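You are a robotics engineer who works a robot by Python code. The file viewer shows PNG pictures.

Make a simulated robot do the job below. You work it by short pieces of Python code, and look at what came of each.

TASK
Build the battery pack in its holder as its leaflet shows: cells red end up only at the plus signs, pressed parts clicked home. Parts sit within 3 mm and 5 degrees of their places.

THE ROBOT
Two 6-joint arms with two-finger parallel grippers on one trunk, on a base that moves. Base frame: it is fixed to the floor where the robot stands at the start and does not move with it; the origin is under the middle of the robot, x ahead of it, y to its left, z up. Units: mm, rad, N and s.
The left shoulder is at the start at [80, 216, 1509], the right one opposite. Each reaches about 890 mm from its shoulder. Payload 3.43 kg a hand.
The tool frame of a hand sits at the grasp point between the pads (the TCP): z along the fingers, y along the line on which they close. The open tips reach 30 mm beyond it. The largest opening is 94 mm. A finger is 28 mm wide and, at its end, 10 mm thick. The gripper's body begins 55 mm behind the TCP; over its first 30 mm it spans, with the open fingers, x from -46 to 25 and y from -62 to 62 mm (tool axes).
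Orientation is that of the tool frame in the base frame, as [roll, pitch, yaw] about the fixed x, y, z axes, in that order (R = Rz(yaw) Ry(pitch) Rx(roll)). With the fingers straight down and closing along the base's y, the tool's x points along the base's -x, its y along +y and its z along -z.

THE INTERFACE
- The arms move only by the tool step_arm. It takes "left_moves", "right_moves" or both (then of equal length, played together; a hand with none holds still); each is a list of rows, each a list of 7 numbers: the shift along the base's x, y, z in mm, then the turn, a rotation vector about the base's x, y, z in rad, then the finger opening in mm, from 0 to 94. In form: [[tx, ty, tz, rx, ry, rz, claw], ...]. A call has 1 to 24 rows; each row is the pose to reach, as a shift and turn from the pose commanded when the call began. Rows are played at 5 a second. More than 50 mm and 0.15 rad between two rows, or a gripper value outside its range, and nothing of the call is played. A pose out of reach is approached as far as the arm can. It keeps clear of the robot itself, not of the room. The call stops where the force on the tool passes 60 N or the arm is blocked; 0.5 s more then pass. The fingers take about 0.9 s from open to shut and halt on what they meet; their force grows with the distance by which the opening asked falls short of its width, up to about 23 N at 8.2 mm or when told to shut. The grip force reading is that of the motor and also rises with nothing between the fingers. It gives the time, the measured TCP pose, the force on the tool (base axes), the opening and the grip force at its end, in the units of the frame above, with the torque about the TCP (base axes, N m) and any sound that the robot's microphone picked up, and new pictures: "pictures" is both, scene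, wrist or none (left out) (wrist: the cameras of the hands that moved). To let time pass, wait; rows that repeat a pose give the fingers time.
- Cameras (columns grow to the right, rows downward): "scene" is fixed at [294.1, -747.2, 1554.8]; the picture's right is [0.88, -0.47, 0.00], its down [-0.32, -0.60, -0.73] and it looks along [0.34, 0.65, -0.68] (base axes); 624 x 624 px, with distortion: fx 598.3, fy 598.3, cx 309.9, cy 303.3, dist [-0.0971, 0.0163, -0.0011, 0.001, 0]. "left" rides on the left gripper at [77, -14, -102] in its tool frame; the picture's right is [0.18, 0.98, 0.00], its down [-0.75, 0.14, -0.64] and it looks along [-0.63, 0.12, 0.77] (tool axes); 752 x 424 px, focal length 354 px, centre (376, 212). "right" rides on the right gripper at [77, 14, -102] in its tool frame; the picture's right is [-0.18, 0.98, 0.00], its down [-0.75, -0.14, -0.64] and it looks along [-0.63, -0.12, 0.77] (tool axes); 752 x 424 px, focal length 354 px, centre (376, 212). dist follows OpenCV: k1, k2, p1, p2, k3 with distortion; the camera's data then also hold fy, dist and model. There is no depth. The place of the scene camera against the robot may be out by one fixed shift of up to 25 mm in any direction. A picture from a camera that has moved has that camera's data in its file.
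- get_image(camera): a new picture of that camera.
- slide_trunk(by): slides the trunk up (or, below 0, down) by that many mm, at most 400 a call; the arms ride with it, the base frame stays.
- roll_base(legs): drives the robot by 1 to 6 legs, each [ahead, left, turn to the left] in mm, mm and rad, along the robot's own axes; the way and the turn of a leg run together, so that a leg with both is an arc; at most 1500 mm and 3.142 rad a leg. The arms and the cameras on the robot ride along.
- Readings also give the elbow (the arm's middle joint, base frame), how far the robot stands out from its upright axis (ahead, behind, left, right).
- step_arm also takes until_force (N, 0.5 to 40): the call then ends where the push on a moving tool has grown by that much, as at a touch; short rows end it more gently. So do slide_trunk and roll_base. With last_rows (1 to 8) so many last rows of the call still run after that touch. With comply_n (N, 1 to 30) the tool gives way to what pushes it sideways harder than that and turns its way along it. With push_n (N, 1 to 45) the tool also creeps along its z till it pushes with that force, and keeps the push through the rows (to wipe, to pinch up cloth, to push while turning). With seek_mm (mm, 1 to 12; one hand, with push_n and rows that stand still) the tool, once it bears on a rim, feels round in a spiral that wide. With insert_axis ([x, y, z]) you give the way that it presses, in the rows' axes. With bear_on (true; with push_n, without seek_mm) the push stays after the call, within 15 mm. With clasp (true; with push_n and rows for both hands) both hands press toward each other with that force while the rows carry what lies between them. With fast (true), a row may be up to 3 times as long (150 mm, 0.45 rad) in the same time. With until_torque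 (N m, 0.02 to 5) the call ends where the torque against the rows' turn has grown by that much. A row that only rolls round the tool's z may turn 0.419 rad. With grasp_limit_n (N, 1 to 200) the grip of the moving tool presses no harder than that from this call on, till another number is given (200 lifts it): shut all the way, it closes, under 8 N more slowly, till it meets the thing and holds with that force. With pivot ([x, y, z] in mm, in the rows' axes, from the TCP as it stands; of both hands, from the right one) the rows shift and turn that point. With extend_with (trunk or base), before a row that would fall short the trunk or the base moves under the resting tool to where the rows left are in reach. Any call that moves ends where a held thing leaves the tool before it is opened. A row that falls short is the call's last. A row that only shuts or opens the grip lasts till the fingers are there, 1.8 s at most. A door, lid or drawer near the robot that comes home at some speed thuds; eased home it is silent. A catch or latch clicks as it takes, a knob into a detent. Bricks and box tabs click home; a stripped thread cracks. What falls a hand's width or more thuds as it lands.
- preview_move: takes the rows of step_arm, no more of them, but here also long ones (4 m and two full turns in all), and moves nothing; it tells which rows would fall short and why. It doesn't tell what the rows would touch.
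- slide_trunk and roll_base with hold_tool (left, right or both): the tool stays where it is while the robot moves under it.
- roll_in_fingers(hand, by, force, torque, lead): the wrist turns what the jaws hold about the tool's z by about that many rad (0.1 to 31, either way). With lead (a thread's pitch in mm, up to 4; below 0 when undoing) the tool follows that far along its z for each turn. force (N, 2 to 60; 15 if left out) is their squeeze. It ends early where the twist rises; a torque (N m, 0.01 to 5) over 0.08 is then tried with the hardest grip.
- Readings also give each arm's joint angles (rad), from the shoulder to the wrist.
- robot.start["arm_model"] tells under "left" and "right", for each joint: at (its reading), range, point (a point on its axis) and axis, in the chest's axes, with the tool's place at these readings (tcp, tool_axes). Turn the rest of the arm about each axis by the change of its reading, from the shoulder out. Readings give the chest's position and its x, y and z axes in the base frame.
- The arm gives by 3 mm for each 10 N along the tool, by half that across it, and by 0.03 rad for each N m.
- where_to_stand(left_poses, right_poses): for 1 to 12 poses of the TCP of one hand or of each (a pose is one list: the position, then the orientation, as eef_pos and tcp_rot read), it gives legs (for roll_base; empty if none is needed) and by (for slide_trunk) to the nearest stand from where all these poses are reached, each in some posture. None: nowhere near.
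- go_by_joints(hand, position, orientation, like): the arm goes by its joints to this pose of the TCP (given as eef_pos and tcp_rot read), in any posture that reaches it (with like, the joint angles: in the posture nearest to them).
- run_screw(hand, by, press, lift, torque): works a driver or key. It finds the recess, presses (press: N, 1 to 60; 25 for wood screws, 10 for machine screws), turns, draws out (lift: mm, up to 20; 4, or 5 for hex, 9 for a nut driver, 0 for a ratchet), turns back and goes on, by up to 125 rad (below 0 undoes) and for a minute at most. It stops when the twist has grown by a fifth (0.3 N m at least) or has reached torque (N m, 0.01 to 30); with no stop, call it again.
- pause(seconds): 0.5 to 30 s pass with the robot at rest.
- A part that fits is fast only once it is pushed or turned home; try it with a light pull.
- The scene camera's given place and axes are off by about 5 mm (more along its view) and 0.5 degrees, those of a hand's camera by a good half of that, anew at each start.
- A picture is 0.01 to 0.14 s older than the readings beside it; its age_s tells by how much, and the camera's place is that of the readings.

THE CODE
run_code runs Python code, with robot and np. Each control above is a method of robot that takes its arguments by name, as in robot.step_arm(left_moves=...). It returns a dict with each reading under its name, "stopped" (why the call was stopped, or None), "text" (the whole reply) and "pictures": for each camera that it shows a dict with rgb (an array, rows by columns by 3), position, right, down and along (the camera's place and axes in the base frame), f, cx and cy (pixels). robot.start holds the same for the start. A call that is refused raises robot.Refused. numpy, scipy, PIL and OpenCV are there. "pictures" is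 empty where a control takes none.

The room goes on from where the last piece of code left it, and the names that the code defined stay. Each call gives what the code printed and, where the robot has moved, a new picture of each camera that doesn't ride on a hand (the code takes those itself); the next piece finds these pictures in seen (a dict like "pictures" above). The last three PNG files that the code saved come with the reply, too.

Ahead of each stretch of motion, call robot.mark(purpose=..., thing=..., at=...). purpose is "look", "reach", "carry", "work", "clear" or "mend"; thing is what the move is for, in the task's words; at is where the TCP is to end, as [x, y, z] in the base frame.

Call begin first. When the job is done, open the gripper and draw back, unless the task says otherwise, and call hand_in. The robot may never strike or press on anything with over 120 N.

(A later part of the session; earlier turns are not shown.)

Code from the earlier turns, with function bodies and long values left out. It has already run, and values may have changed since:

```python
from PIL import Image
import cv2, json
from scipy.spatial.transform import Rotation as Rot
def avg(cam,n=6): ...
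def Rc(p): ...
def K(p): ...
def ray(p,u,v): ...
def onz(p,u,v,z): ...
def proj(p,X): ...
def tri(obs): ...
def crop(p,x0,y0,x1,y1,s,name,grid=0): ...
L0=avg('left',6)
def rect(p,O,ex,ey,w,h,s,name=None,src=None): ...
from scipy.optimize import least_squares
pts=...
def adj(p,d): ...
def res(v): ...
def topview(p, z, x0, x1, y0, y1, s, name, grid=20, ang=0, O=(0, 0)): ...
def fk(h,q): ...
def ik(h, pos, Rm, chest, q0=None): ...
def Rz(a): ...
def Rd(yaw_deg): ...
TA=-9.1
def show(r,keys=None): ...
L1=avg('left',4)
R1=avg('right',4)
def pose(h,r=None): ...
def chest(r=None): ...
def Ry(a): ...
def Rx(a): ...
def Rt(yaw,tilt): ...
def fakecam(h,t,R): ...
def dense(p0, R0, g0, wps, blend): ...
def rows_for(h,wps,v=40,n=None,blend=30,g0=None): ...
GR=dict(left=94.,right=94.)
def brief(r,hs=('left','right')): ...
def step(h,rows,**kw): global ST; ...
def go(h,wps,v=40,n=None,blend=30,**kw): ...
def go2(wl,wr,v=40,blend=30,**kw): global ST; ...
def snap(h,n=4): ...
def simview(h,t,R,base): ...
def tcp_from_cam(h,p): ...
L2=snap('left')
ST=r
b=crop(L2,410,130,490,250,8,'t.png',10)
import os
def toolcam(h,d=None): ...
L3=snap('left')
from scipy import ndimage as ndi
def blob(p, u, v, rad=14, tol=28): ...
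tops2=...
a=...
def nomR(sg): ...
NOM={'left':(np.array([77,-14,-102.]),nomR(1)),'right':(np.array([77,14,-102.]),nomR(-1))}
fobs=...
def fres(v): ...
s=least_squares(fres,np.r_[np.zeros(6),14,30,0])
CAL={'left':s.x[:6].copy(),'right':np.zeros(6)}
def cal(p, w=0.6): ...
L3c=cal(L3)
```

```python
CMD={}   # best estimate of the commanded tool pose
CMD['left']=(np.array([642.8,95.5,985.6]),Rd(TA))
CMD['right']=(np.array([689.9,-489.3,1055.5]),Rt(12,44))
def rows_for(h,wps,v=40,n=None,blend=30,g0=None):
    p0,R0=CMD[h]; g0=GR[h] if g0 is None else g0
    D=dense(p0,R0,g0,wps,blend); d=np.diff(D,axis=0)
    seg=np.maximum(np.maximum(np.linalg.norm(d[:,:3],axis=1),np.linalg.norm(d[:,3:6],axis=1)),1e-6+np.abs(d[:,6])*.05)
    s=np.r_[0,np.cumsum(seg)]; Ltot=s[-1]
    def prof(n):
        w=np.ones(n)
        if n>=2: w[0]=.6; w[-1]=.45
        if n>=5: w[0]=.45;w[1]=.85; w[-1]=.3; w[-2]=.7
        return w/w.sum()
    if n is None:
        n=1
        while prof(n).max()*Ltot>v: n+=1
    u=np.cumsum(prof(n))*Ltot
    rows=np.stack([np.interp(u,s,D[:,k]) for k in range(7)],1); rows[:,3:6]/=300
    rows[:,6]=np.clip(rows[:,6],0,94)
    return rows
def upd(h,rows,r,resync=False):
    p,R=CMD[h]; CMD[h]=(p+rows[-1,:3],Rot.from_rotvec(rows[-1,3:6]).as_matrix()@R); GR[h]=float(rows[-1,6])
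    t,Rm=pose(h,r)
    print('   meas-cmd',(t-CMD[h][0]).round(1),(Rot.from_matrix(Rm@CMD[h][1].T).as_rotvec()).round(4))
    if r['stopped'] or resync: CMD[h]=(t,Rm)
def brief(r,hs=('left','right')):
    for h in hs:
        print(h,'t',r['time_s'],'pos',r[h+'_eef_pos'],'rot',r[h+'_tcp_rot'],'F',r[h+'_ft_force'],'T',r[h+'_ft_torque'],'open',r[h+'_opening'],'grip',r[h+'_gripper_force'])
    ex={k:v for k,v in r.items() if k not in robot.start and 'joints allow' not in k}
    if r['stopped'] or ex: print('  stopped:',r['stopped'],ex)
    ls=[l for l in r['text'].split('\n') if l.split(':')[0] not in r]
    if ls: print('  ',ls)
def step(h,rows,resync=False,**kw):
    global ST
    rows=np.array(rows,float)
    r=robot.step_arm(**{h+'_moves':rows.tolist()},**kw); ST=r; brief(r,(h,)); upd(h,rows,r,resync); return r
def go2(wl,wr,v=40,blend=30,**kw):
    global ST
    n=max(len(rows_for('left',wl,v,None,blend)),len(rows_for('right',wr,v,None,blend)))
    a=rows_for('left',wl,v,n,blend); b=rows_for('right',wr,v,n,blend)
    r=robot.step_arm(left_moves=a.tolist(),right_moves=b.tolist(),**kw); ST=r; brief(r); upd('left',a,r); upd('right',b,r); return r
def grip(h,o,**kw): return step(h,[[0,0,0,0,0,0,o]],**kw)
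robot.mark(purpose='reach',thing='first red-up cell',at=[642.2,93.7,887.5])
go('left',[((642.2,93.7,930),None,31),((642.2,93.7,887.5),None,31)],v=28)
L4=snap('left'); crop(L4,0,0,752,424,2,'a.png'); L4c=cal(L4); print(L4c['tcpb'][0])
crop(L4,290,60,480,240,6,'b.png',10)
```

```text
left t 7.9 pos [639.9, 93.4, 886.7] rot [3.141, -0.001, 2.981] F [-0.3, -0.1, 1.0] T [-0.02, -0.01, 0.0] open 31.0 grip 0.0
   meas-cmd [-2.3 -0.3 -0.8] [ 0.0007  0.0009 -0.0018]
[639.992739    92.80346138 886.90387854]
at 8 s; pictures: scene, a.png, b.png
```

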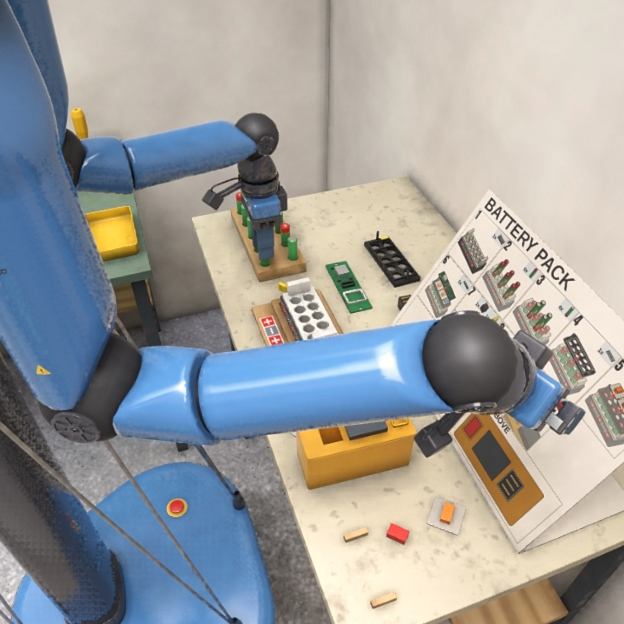

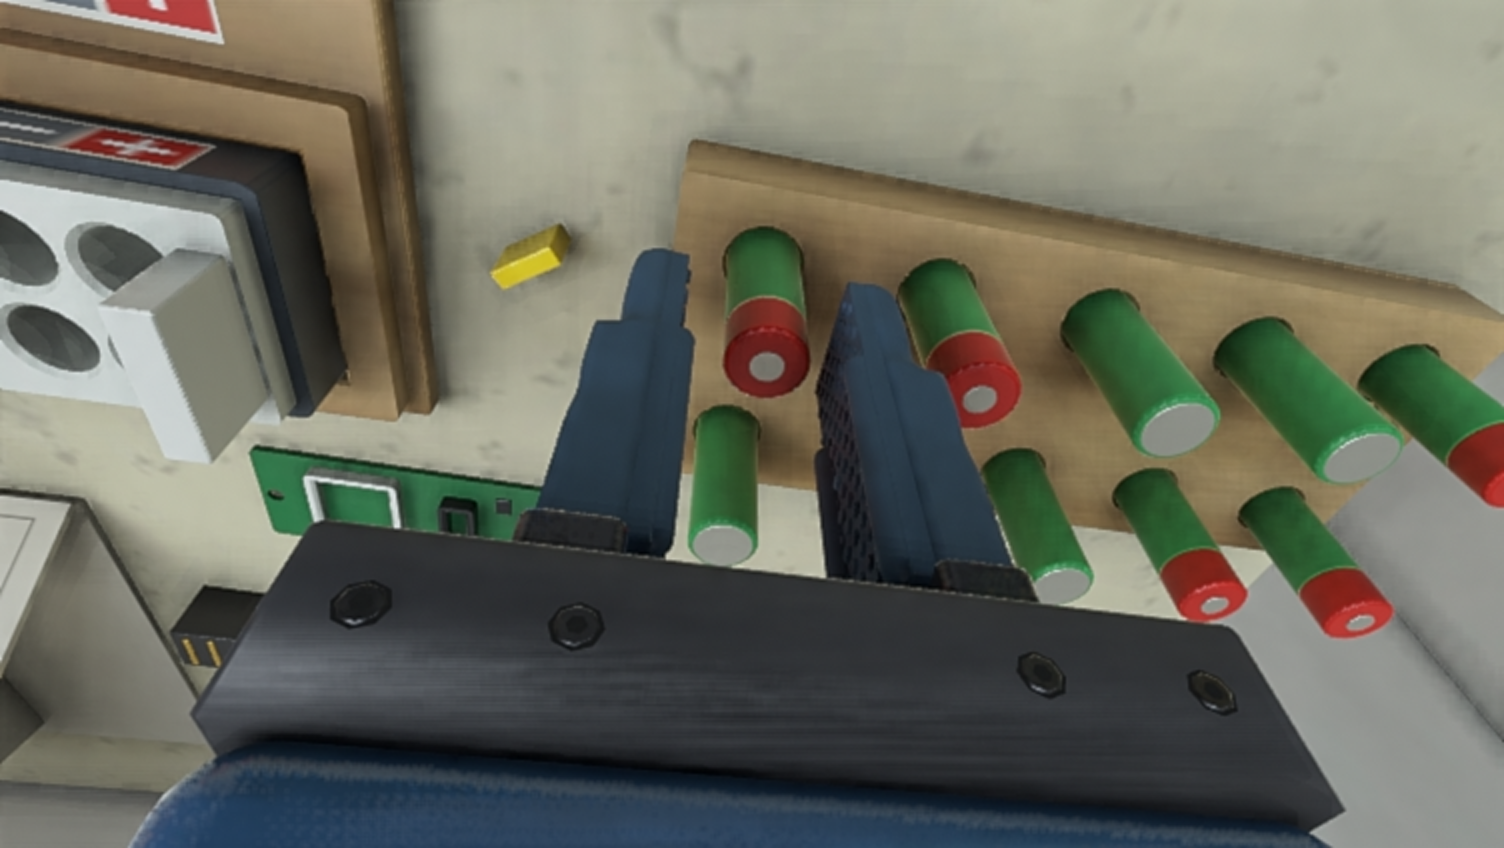

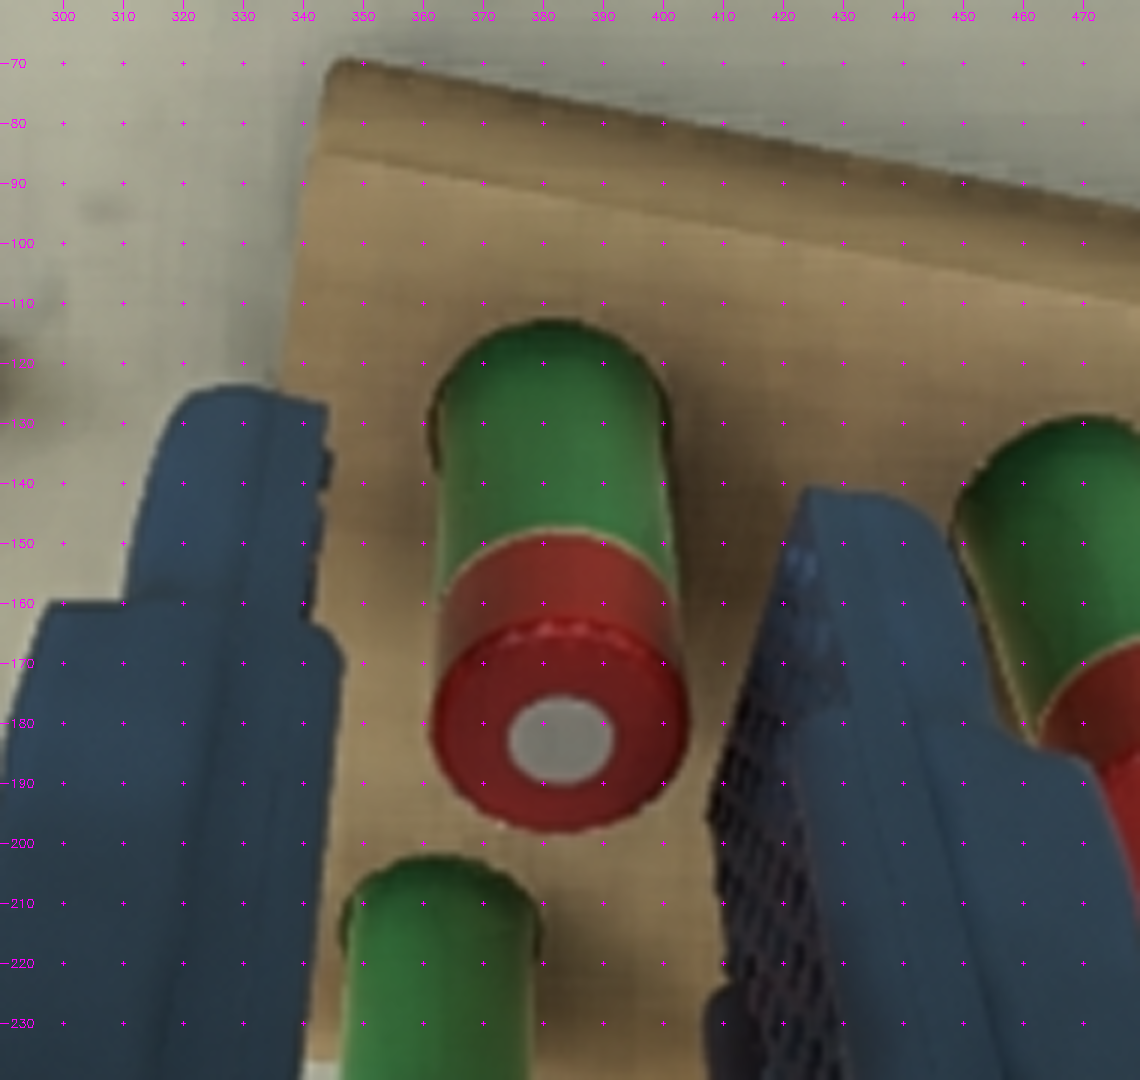

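```python
tops4={'n1':(383,183),'n2':(489,199),'n3':(588,214),'n4':(680,227),'f1':(361,272),'f4':(607,302),'f5':(679,311)}
for n,uv in tops4.items():
    c,a=blob(L4,*uv,rad=26,tol=30); tops4[n]=c; print(n,c.round(2),a,onz(L4c,*c,868.8).round(1), tri([(L3c,*tops2[n]),(L4c,*c)]) if n!='f1' else '')
t,R=L4c['tcpb']; print('in tool',R.T@(onz(L4c,*tops4['n1'],868.8)-t))
print(ST['chest position'],ST['robot x, y, heading'],ST['left_joint angles'],ST['chest axes'])
def fkpose(h,r=None):
    r=ST if r is None else r
    p,R,_=fk(h,r[h+'_joint angles']); Cx=np.array(r['chest axes']).T
    return Cx@p+np.array(r['chest position']),Cx@R
print(fkpose('left')[0])
print(onz(L4c,362,181,868)-onz(L4c,404.3,181,868))
```

```text
n1 [382.96 182.87] 183.1875 [642.6  94.9 868.8] (array([641.77387843,  94.2773203 , 870.05294835]), [array([ 0.9, -0.1]), array([-1.3,  0.1])])
n2 [489.5 199.1] 157.9375 [649.8 140.2 868.8] (array([649.13278849, 139.29258356, 869.97357355]), [array([ 0.7, -0.3]), array([-1. ,  0.4])])
n3 [588.63 214.54] 685.3125 [657.2 185.5 868.8] (array([656.20211972, 184.08965966, 870.28261598]), [array([ 0.4, -0.3]), array([-0.7,  0.4])])
n4 [687.48 235.56] 1263.5 [668.6 236.2 868.8] (array([659.57465687, 223.6175958 , 878.85523468]), [array([ 0.4, -0.3]), array([-0.7,  0.4])])
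f1 [360.77 272.04] 533.0 [697.8  85.7 868.8] 
f4 [606.82 302.37] 54.5625 [719.8 221.5 868.8] (array([719.49871151, 220.71726578, 869.19668581]), [array([ 0.5, -0.3]), array([-0.8,  0.3])])
f5 [679.76 311.24] 44.8125 [726.9 266.5 868.8] (array([727.02664371, 266.05112132, 868.92617103]), [array([ 0.5, -0.3]), array([-0.7,  0.3])])
in tool [-2.23628488  2.4731619  18.09887566]
[235.5, -117.7, 1508.9] [235.8, -121.0, -0.165] [0.208, -0.169, 0.0, 1.688, 0.0, -1.52, -0.201] [[0.9861, -0.1662, -0.0002], [0.1662, 0.9861, 0.0], [0.0002, 0.0, 1.0]]
[640.21011861  93.53047732 887.18199943]
[  0.43134418 -17.27373307   0.        ]
at 8 s; pictures: none, as the robot has not moved
```

```python
d=R@np.array([-2.0,2.3,0]); print(d)
step('left',[[*d,0,0,0,31],[*d,0,0,0,31],[*d,0,0,0,10],[*d,0,0,0,10],[*d,0,0,0,10]])
L5=snap('left'); L5c=cal(L5); crop(L5,290,60,480,240,6,'b.png',10)
for n in ['n1','n3','f4','f5']:
    c,a=blob(L5,*(tops4[n]+[-5,-3]),rad=26,tol=30); print(n,c.round(2),a,onz(L5c,*c,869.5).round(1))
    if n=='n1': t,R=L5c['tcpb']; print('in tool',t,R.T@(onz(L5c,*c,869.5)-t))
```

```text
[ 2.34197817  1.95067094 -0.00459495]
left t 9.5 pos [642.9, 94.7, 886.2] rot [3.141, -0.001, 2.983] F [-1.1, -0.5, 0.0] T [0.0, 0.0, 0.01] open 16.8 grip 20.5
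  stopped: None {'left_mean force': [-0.11, 0.24, 0.64], 'right_mean force': [-0.19, -0.27, -0.24]}
   meas-cmd [-1.6 -1.  -1.3] [0.0007 0.0009 0.0002]
n1 [378.08 177.41] 203.1875 [642.1  94.7 869.5]
in tool [642.49384523  94.70928914 887.14197108] [ 0.33419344 -0.04690864 17.64218785]
n3 [585.86 209.65] 702.4375 [656.6 184.9 869.5]
f4 [604.82 299.04] 54.5625 [718.9 220.9 869.5]
f5 [678.03 308.16] 48.9375 [726.2 265.8 869.5]
at 10 s; pictures: scene, b.png
```

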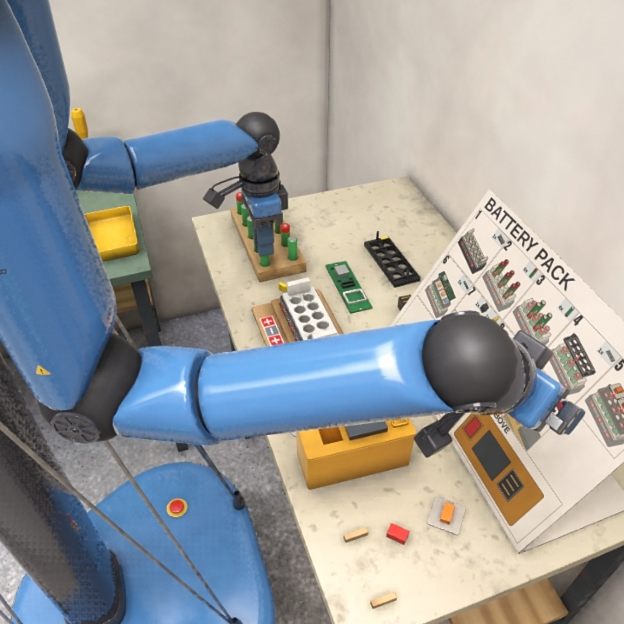

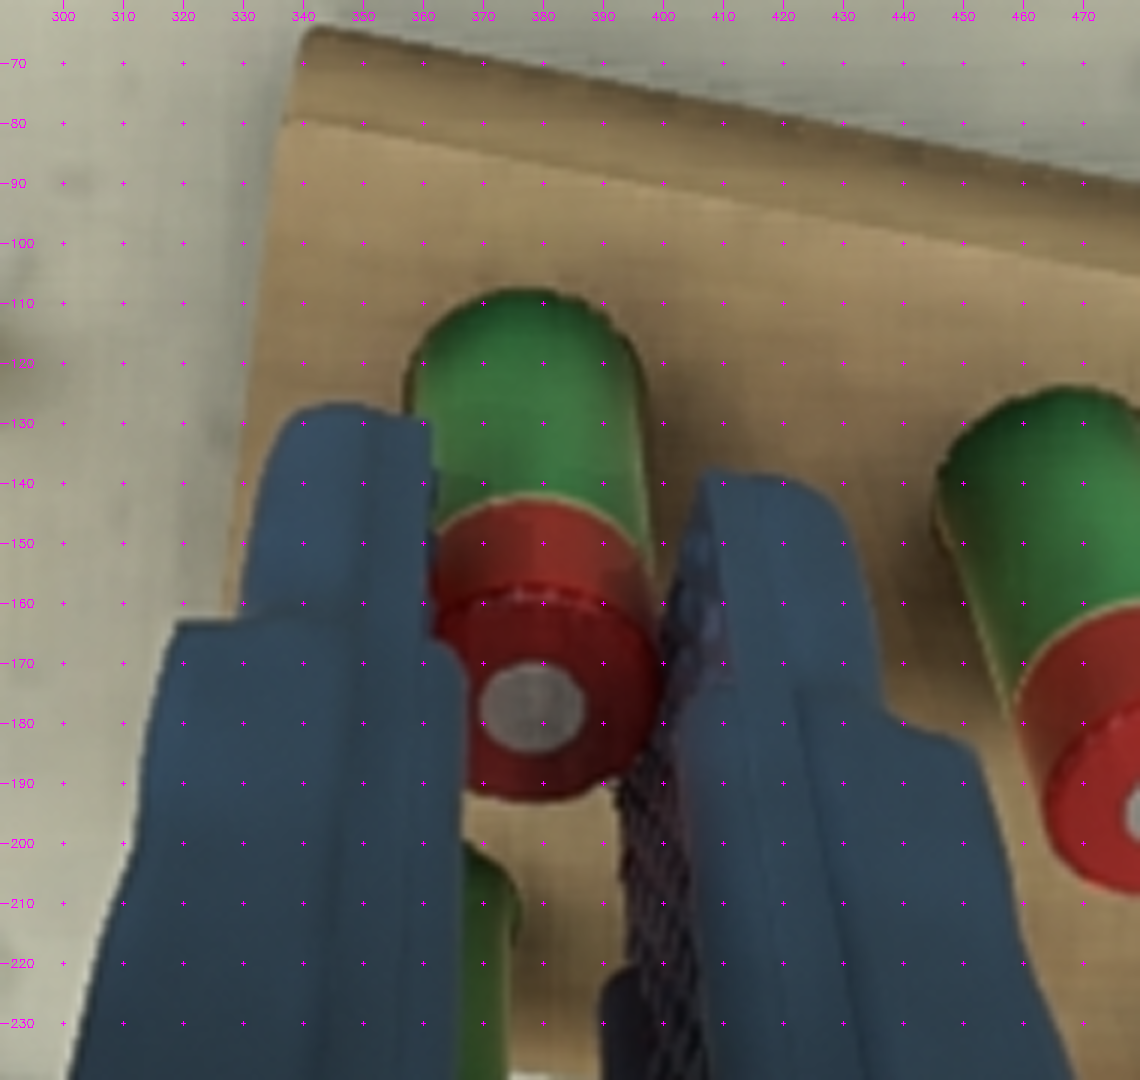

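```python
def samp(img,uv):
    return ndi.map_coordinates(img,[uv[...,1],uv[...,0]],order=1,mode='nearest')
def gray(p): return p['rgbf'].mean(2)
def hole_xy(H,col,row):
    # H=(x,y,z,yaw): col 1..5 from the left, row 0 near / 1 far
    return np.array([H[0],H[1],H[2]])+Rz(H[3])@np.array([(row-.5)*24,(3-col)*24,0])
def circ_edges(p,c,r,sign,span=2.5,n=48,thr=12,chan=None):
    g=gray(p) if chan is None else chan
    th=np.linspace(0,2*np.pi,n,endpoint=False); rr=np.arange(r-span,r+span+.01,.1)
    X=c+np.stack([np.cos(th)[:,None]*rr,np.sin(th)[:,None]*rr,0*th[:,None]*rr],-1)
    uv=proj(p,X.reshape(-1,3)).reshape(n,-1,2); v=samp(g,uv)
    dv=ndi.gaussian_filter1d(v,2.5,axis=1,order=1,mode='nearest')*10*sign; k=dv.argmax(1); out=[]
    for i in range(n):
        u=uv[i,k[i]]
        if 2<k[i]<len(rr)-3 and dv[i,k[i]]>thr and 2<u[0]<749 and 2<u[1]<421: out.append(u)
    return np.array(out).reshape(-1,2)
def onzv(p,uv,z):
    d=np.c_[(uv[:,0]-p['cx'])/p['f'],(uv[:,1]-p['cy'])/p['f'],np.ones(len(uv))]@Rc(p); o=np.array(p['position'])
    return o+d*((z-o[2])/d[:,2])[:,None]
def fit_holes(p,H,holes,r=9.3,freez=True,name=None,thr=25):
    H=np.array(H,float)
    for span in (3.5,1.8,1.2):
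        E=[circ_edges(p,hole_xy(H,*h),r,1,span,thr=thr) for h in holes]
        def f(v):
            Hh=v[:4]; return np.r_[np.concatenate([np.linalg.norm((onzv(p,e,Hh[2])-hole_xy(Hh,*h))[:,:2],axis=1)-v[4] for e,h in zip(E,holes) if len(e)]),(v[2]-H0z)*(0.01 if freez else 100)]
        H0z=H[2]
        s=least_squares(f,np.r_[H,r],loss='cauchy',f_scale=.15); H=s.x[:4]; r=s.x[4]
    rs=f(s.x); print('holes',H[:3].round(2),'yaw',np.degrees(H[3]).round(2),'r',round(r,2),'n',len(rs),'inl',(abs(rs)<.3).sum())
    if name:
        im=cv2.resize(p['rgb'],None,fx=2,fy=2,interpolation=cv2.INTER_CUBIC); th=np.linspace(0,2*np.pi,40)
        for c in range(1,6):
            for w in (0,1):
                for q in proj(p,hole_xy(H,c,w)+r*np.c_[np.cos(th),np.sin(th),0*th]): cv2.circle(im,tuple(int(x) for x in (q+.5)*2),1,(255,0,255),-1)
        Image.fromarray(im).save(name)
    return H
ALL=[(c,w) for c in range(1,6) for w in (0,1)]
H=fit_holes(L3c,[640.5,-96,845,np.radians(-9.1)],[(c,w) for c in (2,3,4) for w in (0,1)]+[(5,1)],name='a.png')
print([hole_xy(H,*h).round(1) for h in ALL])
```

```text
holes [639.09 -95.83 845.94] yaw -9.29 r 9.3 n 320 inl 302
[array([635. , -46.5, 845.9]), array([658.7, -50.4, 845.9]), array([631.1, -70.2, 845.9]), array([654.8, -74.1, 845.9]), array([627.3, -93.9, 845.9]), array([650.9, -97.8, 845.9]), array([ 623.4, -117.6,  845.9]), array([ 647.1, -121.5,  845.9]), array([ 619.5, -141.3,  845.9]), array([ 643.2, -145.1,  845.9])]
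at 10 s; pictures: a.png
```

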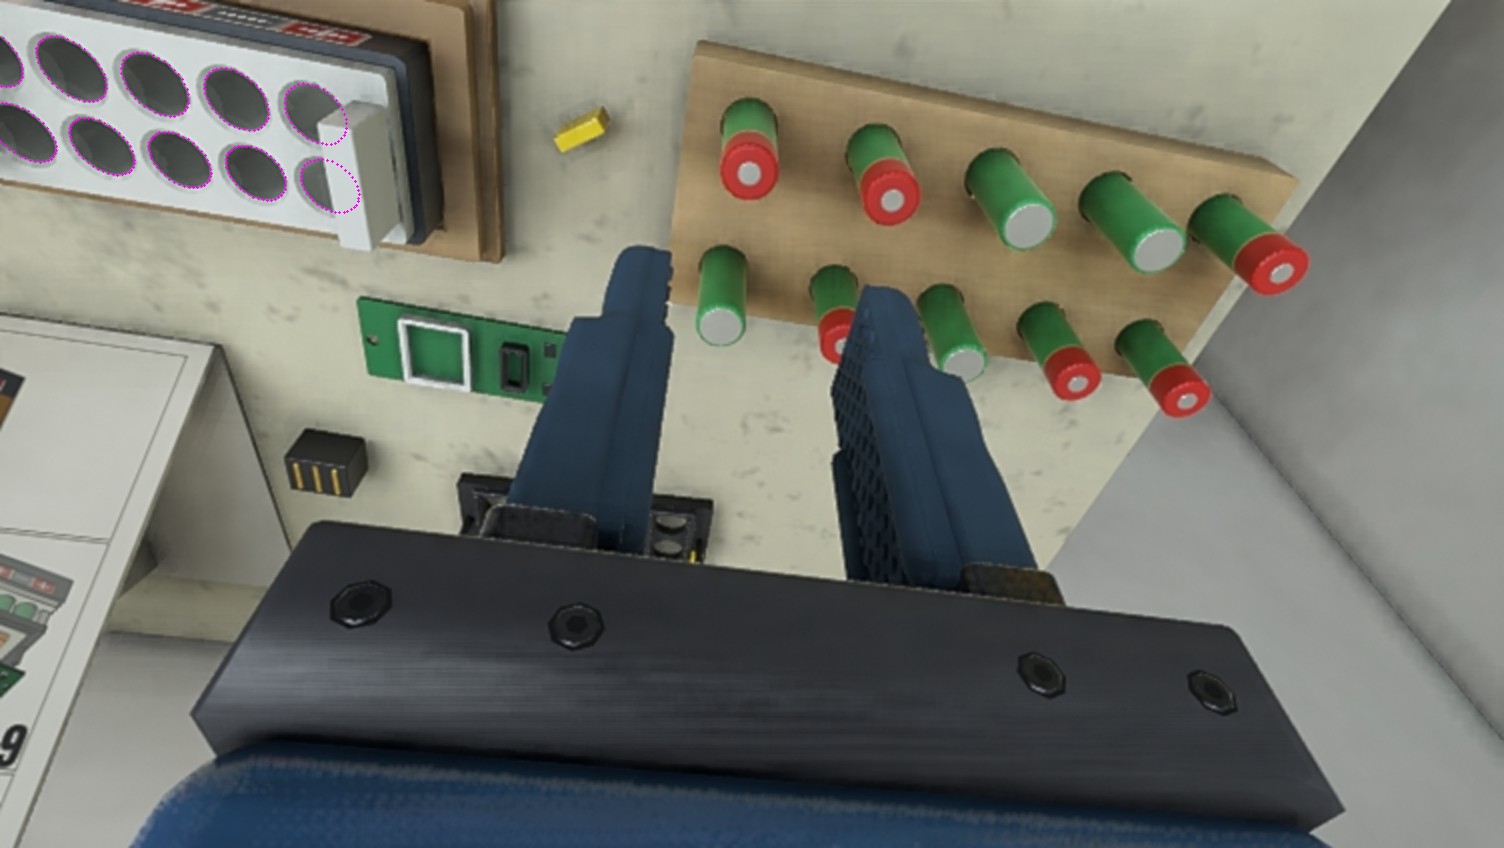

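```python
H0=H.copy()
p0=CMD['left'][0]; tg=hole_xy(H,5,1)
robot.mark(purpose='carry',thing='first red-up cell',at=[tg[0],tg[1],902])
go('left',[((p0[0],p0[1],975),None,10),((tg[0]+.8,tg[1]+.5,982),None,10),((tg[0]+.8,tg[1]+.5,943),None,10)],v=36,blend=[40,25])
L6=snap('left'); L6c=cal(L6); print(L6c['tcpb'][0])
H6=fit_holes(L6c,H,[(c,w) for c in (1,2,3) for w in (0,1)]+[(4,0),(5,0)],name='a.png')
crop(L6,290,30,500,240,6,'b.png',10)
```

```text
left t 12.3 pos [644.6, -145.1, 941.3] rot [-3.141, -0.001, 2.983] F [0.2, 0.6, -0.7] T [0.01, -0.01, 0.01] open 16.8 grip 20.6
   meas-cmd [ 0.6 -0.5 -1.7] [-0.0004  0.0011  0.0002]
[ 645.04049101 -145.26989229  941.76495052]
holes [640.73 -95.41 843.02] yaw -9.22 r 9.37 n 373 inl 335
at 12 s; pictures: scene, a.png, b.png
```

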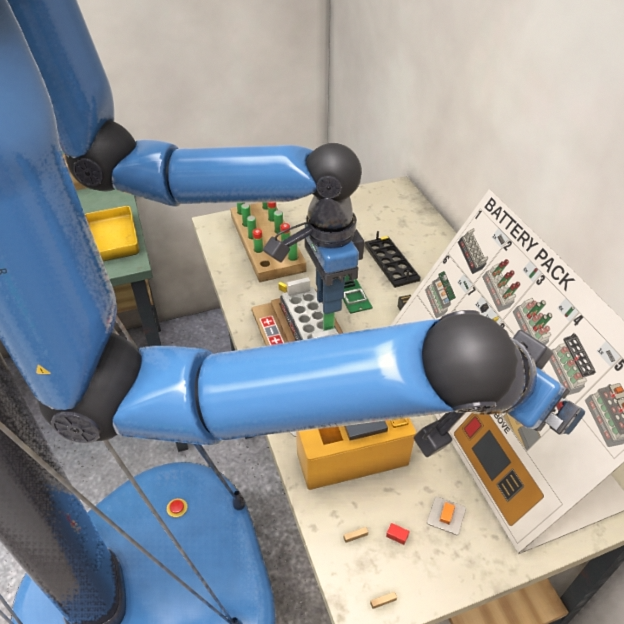

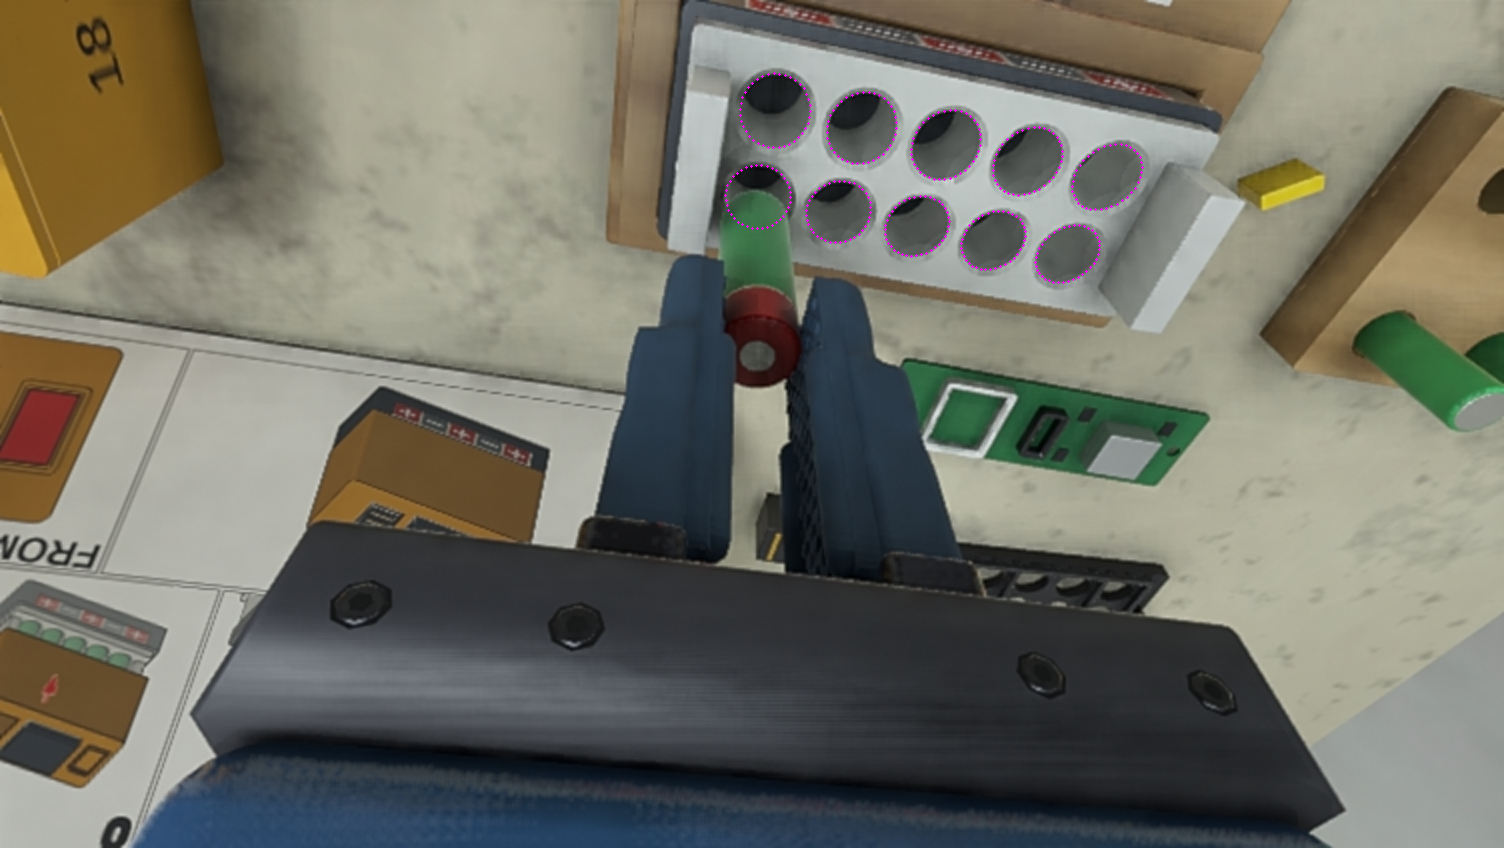

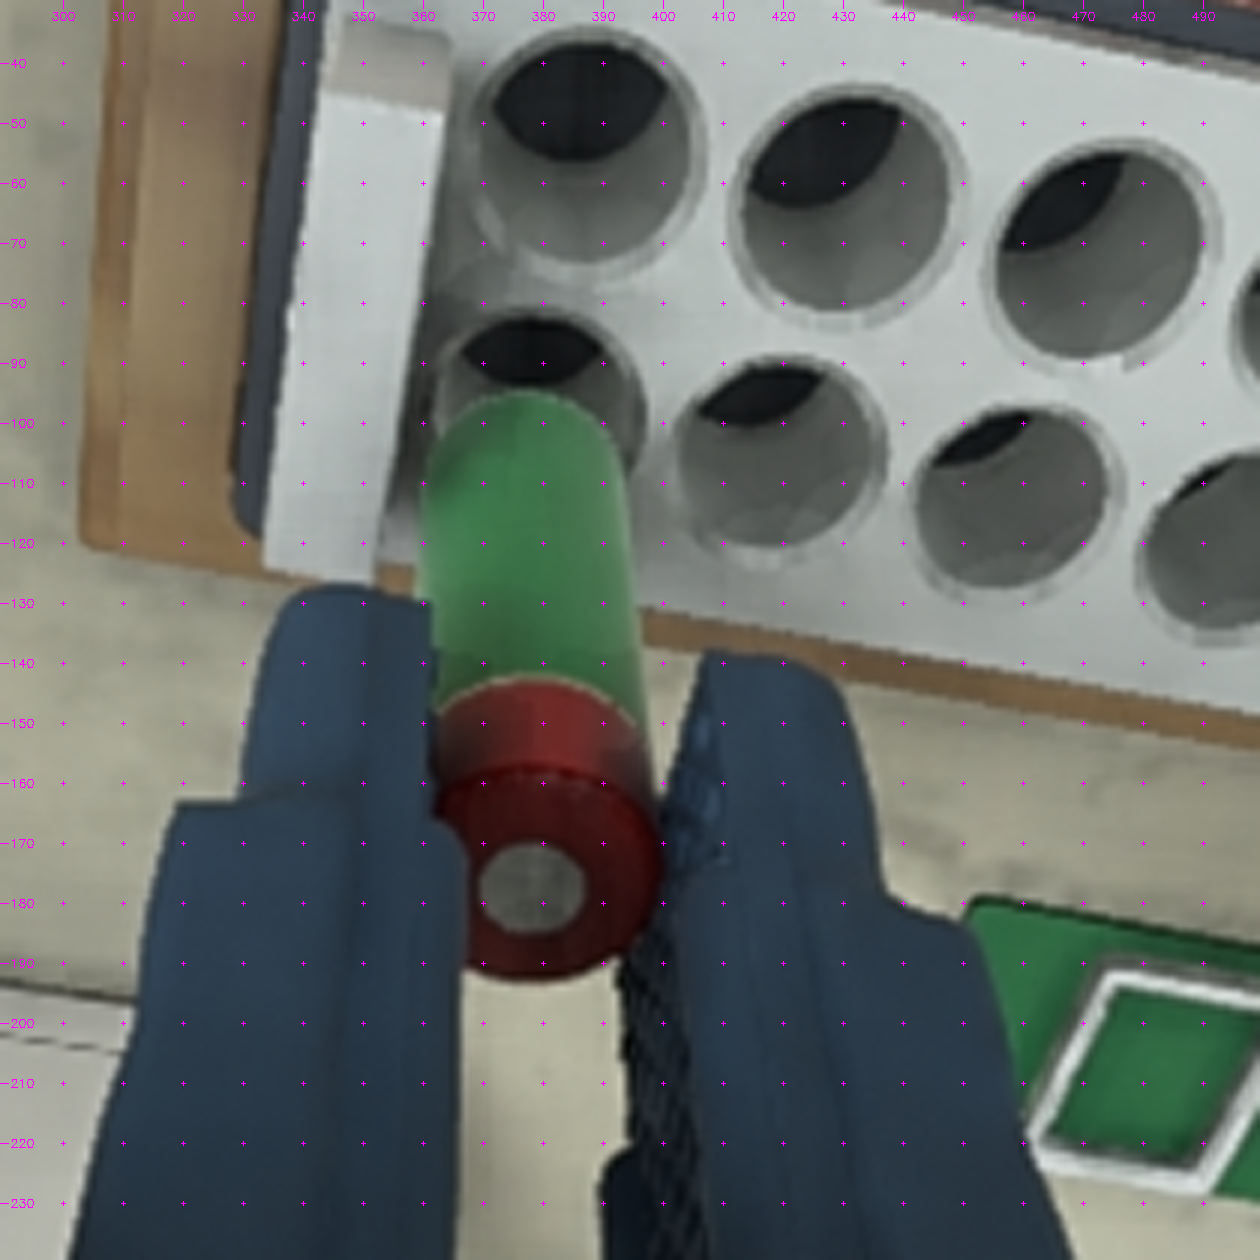

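```python
def tablemask(p):
    im=cv2.GaussianBlur(p['rgbf'],(0,0),1.5); s=im.sum(2)+1e-6; r,g,b=[im[...,i]/s for i in range(3)]
    m=(g-b>0.018)&(abs(r-g)<0.014)&(s>230)
    return ndi.binary_erosion(ndi.binary_closing(m,iterations=1),iterations=3)
GX0,GX1,GY0,GY1,GS=500,1100,-620,380,1.5
def rectT(p,z):
    o=np.array([GX1,GY1,z]); e1,e2=np.array([0,-1.,0]),np.array([-1.,0,0])
    us,vs=np.meshgrid(np.arange(int((GY1-GY0)*GS))/GS,np.arange(int((GX1-GX0)*GS))/GS)
    X=o+us[...,None]*e1+vs[...,None]*e2
    front=((X-p['position'])@p['along'])>20
    uv=proj(p,X.reshape(-1,3)).reshape(us.shape+(2,)).astype(np.float32)
    g=cv2.remap(gray(p).astype(np.float32),uv[...,0],uv[...,1],cv2.INTER_CUBIC)
    m=(cv2.remap(tablemask(p).astype(np.uint8),uv[...,0],uv[...,1],cv2.INTER_NEAREST)>0)&front
    m&=np.linalg.norm(X-p['position'],axis=2)<520
    w=m.astype(np.float32); lg=np.log(np.maximum(g,1))*w
    hp=cv2.GaussianBlur(lg,(0,0),1.5)/np.maximum(cv2.GaussianBlur(w,(0,0),1.5),1e-3)-cv2.GaussianBlur(lg,(0,0),7)/np.maximum(cv2.GaussianBlur(w,(0,0),7),1e-3)
    return (hp*w).astype(np.float32),m
def table_tracks(ps,z=800,hw=18,sr=12):
    RT=[rectT(p,z) for p in ps]; tracks=[]; used=np.zeros(RT[0][1].shape,bool)
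    ER=[ndi.binary_erosion(m,np.ones((3,3)),iterations=hw) for _,m in RT]
    for i,(hp,m) in enumerate(RT):
        mk=(ER[i]&~used&(np.sum(ER,0)>=2)).astype(np.uint8)
        if mk.sum()==0: continue
        f=cv2.goodFeaturesToTrack(hp,60,0.03,24,mask=mk,blockSize=15)
        if f is None: continue
        for x,y in f[:,0].astype(int):
            if min(x,y)<hw+sr or y>hp.shape[0]-hw-sr-1 or x>hp.shape[1]-hw-sr-1: continue
            T=hp[y-hw:y+hw+1,x-hw:x+hw+1]; tr={}
            for j,(h2,m2) in enumerate(RT):
                if not ER[j][y,x]: continue
                c=cv2.matchTemplate(h2[y-hw-sr:y+hw+sr+1,x-hw-sr:x+hw+sr+1],T,cv2.TM_CCOEFF_NORMED); b,a=np.unravel_index(c.argmax(),c.shape)
                if c.max()<.8 or min(a,b)<1 or max(a,b)>2*sr-1: continue
                dx=.5*(c[b,a-1]-c[b,a+1])/(c[b,a-1]-2*c[b,a]+c[b,a+1]); dy=.5*(c[b-1,a]-c[b+1,a])/(c[b-1,a]-2*c[b,a]+c[b+1,a])
                tr[j]=proj(ps[j],[GX1-(y+b-sr+dy)/GS,GY1-(x+a-sr+dx)/GS,z])[0]
            if len(tr)>=2: tracks.append(tr); used[max(y-16,0):y+16,max(x-16,0):x+16]=True
    return tracks
LP=[L0,L1,L3,L4,L6]
TR=table_tracks([cal(p) for p in LP]); print(len(TR),np.bincount([j for t in TR for j in t]))
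def bundle(h,ps,TR,fobs,extra=None,nx=0,x0=(),verbose=True):
    base=[cal(p)['tcpb'] for p in ps]; n=len(ps)
    def cams(v): return [adj(fakecam(h,base[i][0]+v[10+6*i:13+6*i],Rot.from_rotvec(v[13+6*i:16+6*i]).as_matrix()@base[i][1]),v[:6]) for i in range(n)]
    idx=[[k for k,t in enumerate(TR) if j in t] for j in range(n)]; uvs=[np.array([TR[k][j] for k in idx[j]]).reshape(-1,2) for j in range(n)]
    def f(v):
        cs=cams(v); r=[]; c=toolcam(h,v[:6])
        for o,sx,sy,uv in fobs: r+=list((proj(c,[sx*v[6],sy*(o/2+v[8]),v[7]])[0]-uv)/0.6)
        r=[np.array(r),v[:3]/2,v[3:6]/0.004,[(v[6]-13.7)/.5,(v[7]-29.7)/.5,v[8]/.7],(v[10:10+6*n].reshape(n,6)/([.5]*3+[.0007]*3)).ravel()]
        Xs=[onzv(cs[j],uvs[j],v[9]) for j in range(n)]; S=np.zeros((len(TR),3)); W=np.zeros(len(TR))
        ws=[1/np.linalg.norm(Xs[j]-cs[j]['position'],axis=1)**2 for j in range(n)]
        for j in range(n): S[idx[j]]+=Xs[j]*ws[j][:,None]; W[idx[j]]+=ws[j]
        S/=W[:,None]
        for j in range(n):
            if len(idx[j]): r.append(((proj(cs[j],S[idx[j]])-uvs[j])/0.35).ravel())
        if extra: r.append(extra(cs,v[10+6*n:]))
        return np.concatenate(r)
    v0=np.r_[CAL[h],13.7,29.6,.8,800,np.zeros(6*n),x0]
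    s=least_squares(f,v0,loss='soft_l1',x_scale='jac'); v=s.x
    sd=np.sqrt(np.diag(np.linalg.pinv(s.jac.T@s.jac)))
    print('cal',v[:6].round(4),'sd',sd[:6].round(4),'finger',v[6:9].round(2),'table z',v[9].round(2),sd[9].round(2),'cost',round(s.cost,1),len(s.fun))
    print('cam in tool',toolcam(h,v[:6])['position'].round(2)); print((v[10:10+6*n].reshape(n,6)*[1,1,1,1e3,1e3,1e3]).round(1)); print('extra',v[10+6*n:].round(3),sd[10+6*n:].round(3))
    return v,cams(v)
hs6=[(c,w) for c in (1,2,3) for w in (0,1)]+[(4,0),(4,1),(5,0)]; hs3=[(c,w) for c in (2,3,4) for w in (0,1)]+[(5,1)]
E6=[circ_edges(L6c,hole_xy(H6,*h),9.35,1,.8,thr=25) for h in hs6]; E3=[circ_edges(L3c,hole_xy(H0,*h),9.3,1,.8,thr=25) for h in hs3]
def extra(cs,x):
    r=[]
    for c,E,hs in ((cs[4],E6,hs6),(cs[2],E3,hs3)):
        for e,hh in zip(E,hs):
            ctr=x[:3]+Rz(x[3])@np.array([(hh[1]-.5)*x[5],(3-hh[0])*x[5],0])
            r.append((np.linalg.norm((onzv(c,e,x[2])-ctr)[:,:2],axis=1)-x[4])/0.5)
    for n in ['n1','n2','n3','n5','f4','f5']:
        X=[]
        if 'L' in pts.get(n,{}): X.append(onz(cs[0],*pts[n]['L'],x[6]))
        X.append(onz(cs[2],*tops2[n],x[6]))
        if n in tops4: X.append(onz(cs[3],*tops4[n],x[6]))
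        X=np.array(X); r.append(((X-X.mean(0))[:,:2]/.25).ravel())
    return np.concatenate(r)
v,cs=bundle('left',LP,TR,fobs,extra,x0=[640,-96,844,H6[3],9.3,24,869.5])
```

```text
40 [ 4 34 22  5 26]
cal [-2.2343e+00 -2.8428e+00 -2.2890e-01 -2.1000e-03 -5.0000e-03 -1.4000e-03] sd [0.2157 0.4338 1.0943 0.0016 0.0013 0.0013] finger [13.69 29.64  0.88] table z 800.25 1.19 cost 69.9 996
cam in tool [  78.87  -16.63 -100.35]
[[ 0.1 -0.2  0.3 -0.4 -0.   0.3]
 [ 0.4 -1.5  0.  -0.2 -0.2 -0.7]
 [-0.   0.7 -0.7  0.1 -0.2  1.3]
 [-0.4 -0.  -0.1  0.2  0.2 -0.2]
 [-0.1  0.3  0.2  0.3  0.3  0. ]]
extra [ 6.40132e+02 -9.50280e+01  8.44034e+02 -1.58000e-01  9.34300e+00
  2.39710e+01  8.69347e+02] [0.699 0.445 1.162 0.002 0.029 0.06  1.152]
at 12 s; pictures: none, as the robot has not moved
```

```python
CAL['left']=v[:6].copy(); zt=800.0; HH=np.array([640.1,-95.05,844.0,-0.158]); ZC=869.2
def greenness(p):
    im=p['rgbf']; return (im[...,1]-.5*(im[...,0]+im[...,2]))
def redness(p):
    im=p['rgbf']; return (im[...,0]-.5*(im[...,1]+im[...,2]))
def held_cell(p,zb,red_down=False,name=None,c0=(0,0)):
    # lower rim of the held cell in tool axes; zb = tool z of its lower end
    c=dict(p); c.update(toolcam(p['hand'],CAL[p['hand']])); ch=redness(p) if red_down else greenness(p)
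    ctr=np.array([c0[0],c0[1],zb-.5]); th=np.radians(np.linspace(-85,65,31))
    for span in (4,1.5):
        rr=np.arange(9-span,9+span,.1)
        X=ctr+np.stack([np.cos(th)[:,None]*rr,np.sin(th)[:,None]*rr,0*th[:,None]*rr],-1)
        uv=proj(c,X.reshape(-1,3)).reshape(len(th),-1,2); dv=-ndi.gaussian_filter1d(samp(ch,uv),3,axis=1,order=1,mode='nearest')
        e=uv[np.arange(len(th)),dv.argmax(1)]; Q=onzv(c,e,ctr[2])[:,:2]
        s=least_squares(lambda x:np.linalg.norm(Q-x,axis=1)-8.9,ctr[:2],loss='cauchy',f_scale=.2); ctr[:2]=s.x
    print('cell end in tool',ctr.round(2),'inl',(abs(s.fun)<.35).sum(),'of',len(th))
    if name:
        im=cv2.resize(p['rgb'][60:220,320:440],None,fx=6,fy=6,interpolation=cv2.INTER_CUBIC)
        for q in e: cv2.circle(im,tuple(int(x) for x in (q-[320,60]+.5)*6),2,(255,0,255),-1)
        Image.fromarray(im).save(name)
    return ctr
L6c=cal(L6); t,R=L6c['tcpb']
H6=fit_holes(L6c,HH,hs6); H6b=fit_holes(L6c,HH,hs6,freez=False)
ce=held_cell(L6,82.7,name='b.png')
tc=dict(L6); tc.update(toolcam('left',CAL['left'])); print('top in tool',onz(tc,*blob(L6,378,177,tol=25)[0],17.7))
print('move',hole_xy(H6,5,1)-(t+R@ce),hole_xy(H6b,5,1)-(t+R@ce))
# hole depth from the floor's edge, and wall tops
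for zf in (812,816,820,824):
    print(zf,proj(L6c,hole_xy(H6,5,0)*[1,1,0]+[9.3*.99,9.3*.1,zf]).round(1))
for uv in [(343.5,45.5),(363,49),(351.5,127),(333,124)]: print([onz(L6c,*uv,z)[:2].round(1) for z in (868,872,876)])
print(tri([(L6c,621,101.5),(cal(L3),175.7,64)]),tri([(L6c,580.5,165),(cal(L3),186,124.7)]))
```

```text
holes [640.37 -95.25 843.65] yaw -9.05 r 9.36 n 411 inl 367
holes [640.25 -95.35 844.  ] yaw -9.06 r 9.33 n 411 inl 363
cell end in tool [-0.33 -0.09 82.2 ] inl 31 of 31
top in tool [ 0.18960733 -0.1529237  17.7       ]
move [ -0.64937714   1.03315519 -15.91327909] [ -0.77166401   0.93690532 -15.56551618]
812 [[386.4  55.8]]
816 [[386.6  57.8]]
820 [[386.8  59.8]]
824 [[387.   61.9]]
[array([ 610.3, -162. ]), array([ 609.2, -161.7]), array([ 608.2, -161.4])]
[array([ 611.5, -153. ]), array([ 610.4, -152.9]), array([ 609.4, -152.9])]
[array([ 650.8, -158.9]), array([ 648.8, -158.7]), array([ 646.9, -158.5])]
[array([ 649.4, -168.7]), array([ 647.4, -168.3]), array([ 645.5, -167.8])]
(array([631.95892472, -22.98142144, 869.85275736]), [array([ 0.1, -0.5]), array([0. , 0.4])]) (array([669.8778318 , -28.67791157, 870.35023562]), [array([-0.1,  0.5]), array([-0. , -0.5])])
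at 12 s; pictures: b.png
```

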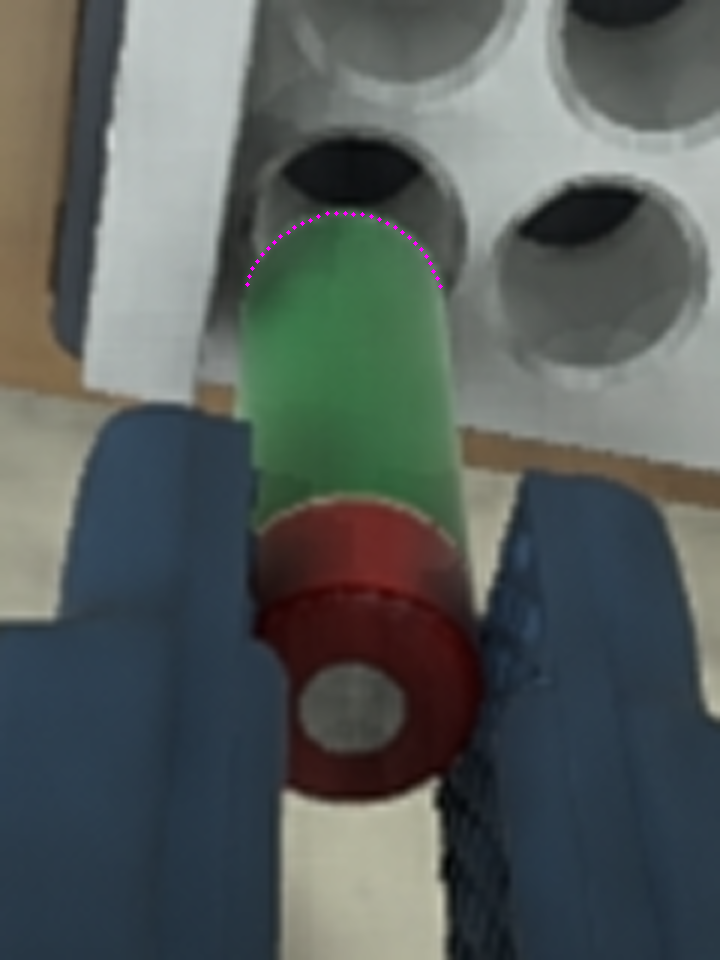

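```python
dx,dy=-0.7,1.0; dz=902.6-t[2]
rows=[[dx,dy,z,0,0,0,10] for z in (-7,-14,-22,-31,dz)]
r=step('left',rows,until_force=8)
L7=snap('left'); crop(L7,250,30,560,240,5,'b.png',10); print(cal(L7)['tcpb'][0])
```

```text
left t 14.4 pos [643.4, -144.2, 903.6] rot [-3.14, 0.001, 2.985] F [1.8, -1.6, -0.4] T [-0.06, -0.12, 0.01] open 16.8 grip 20.4
   meas-cmd [ 0.1 -0.6 -0.2] [-0.0017 -0.0007  0.0022]
[ 643.22569234 -144.44106981  903.66591214]
at 14 s; pictures: scene, b.png
```

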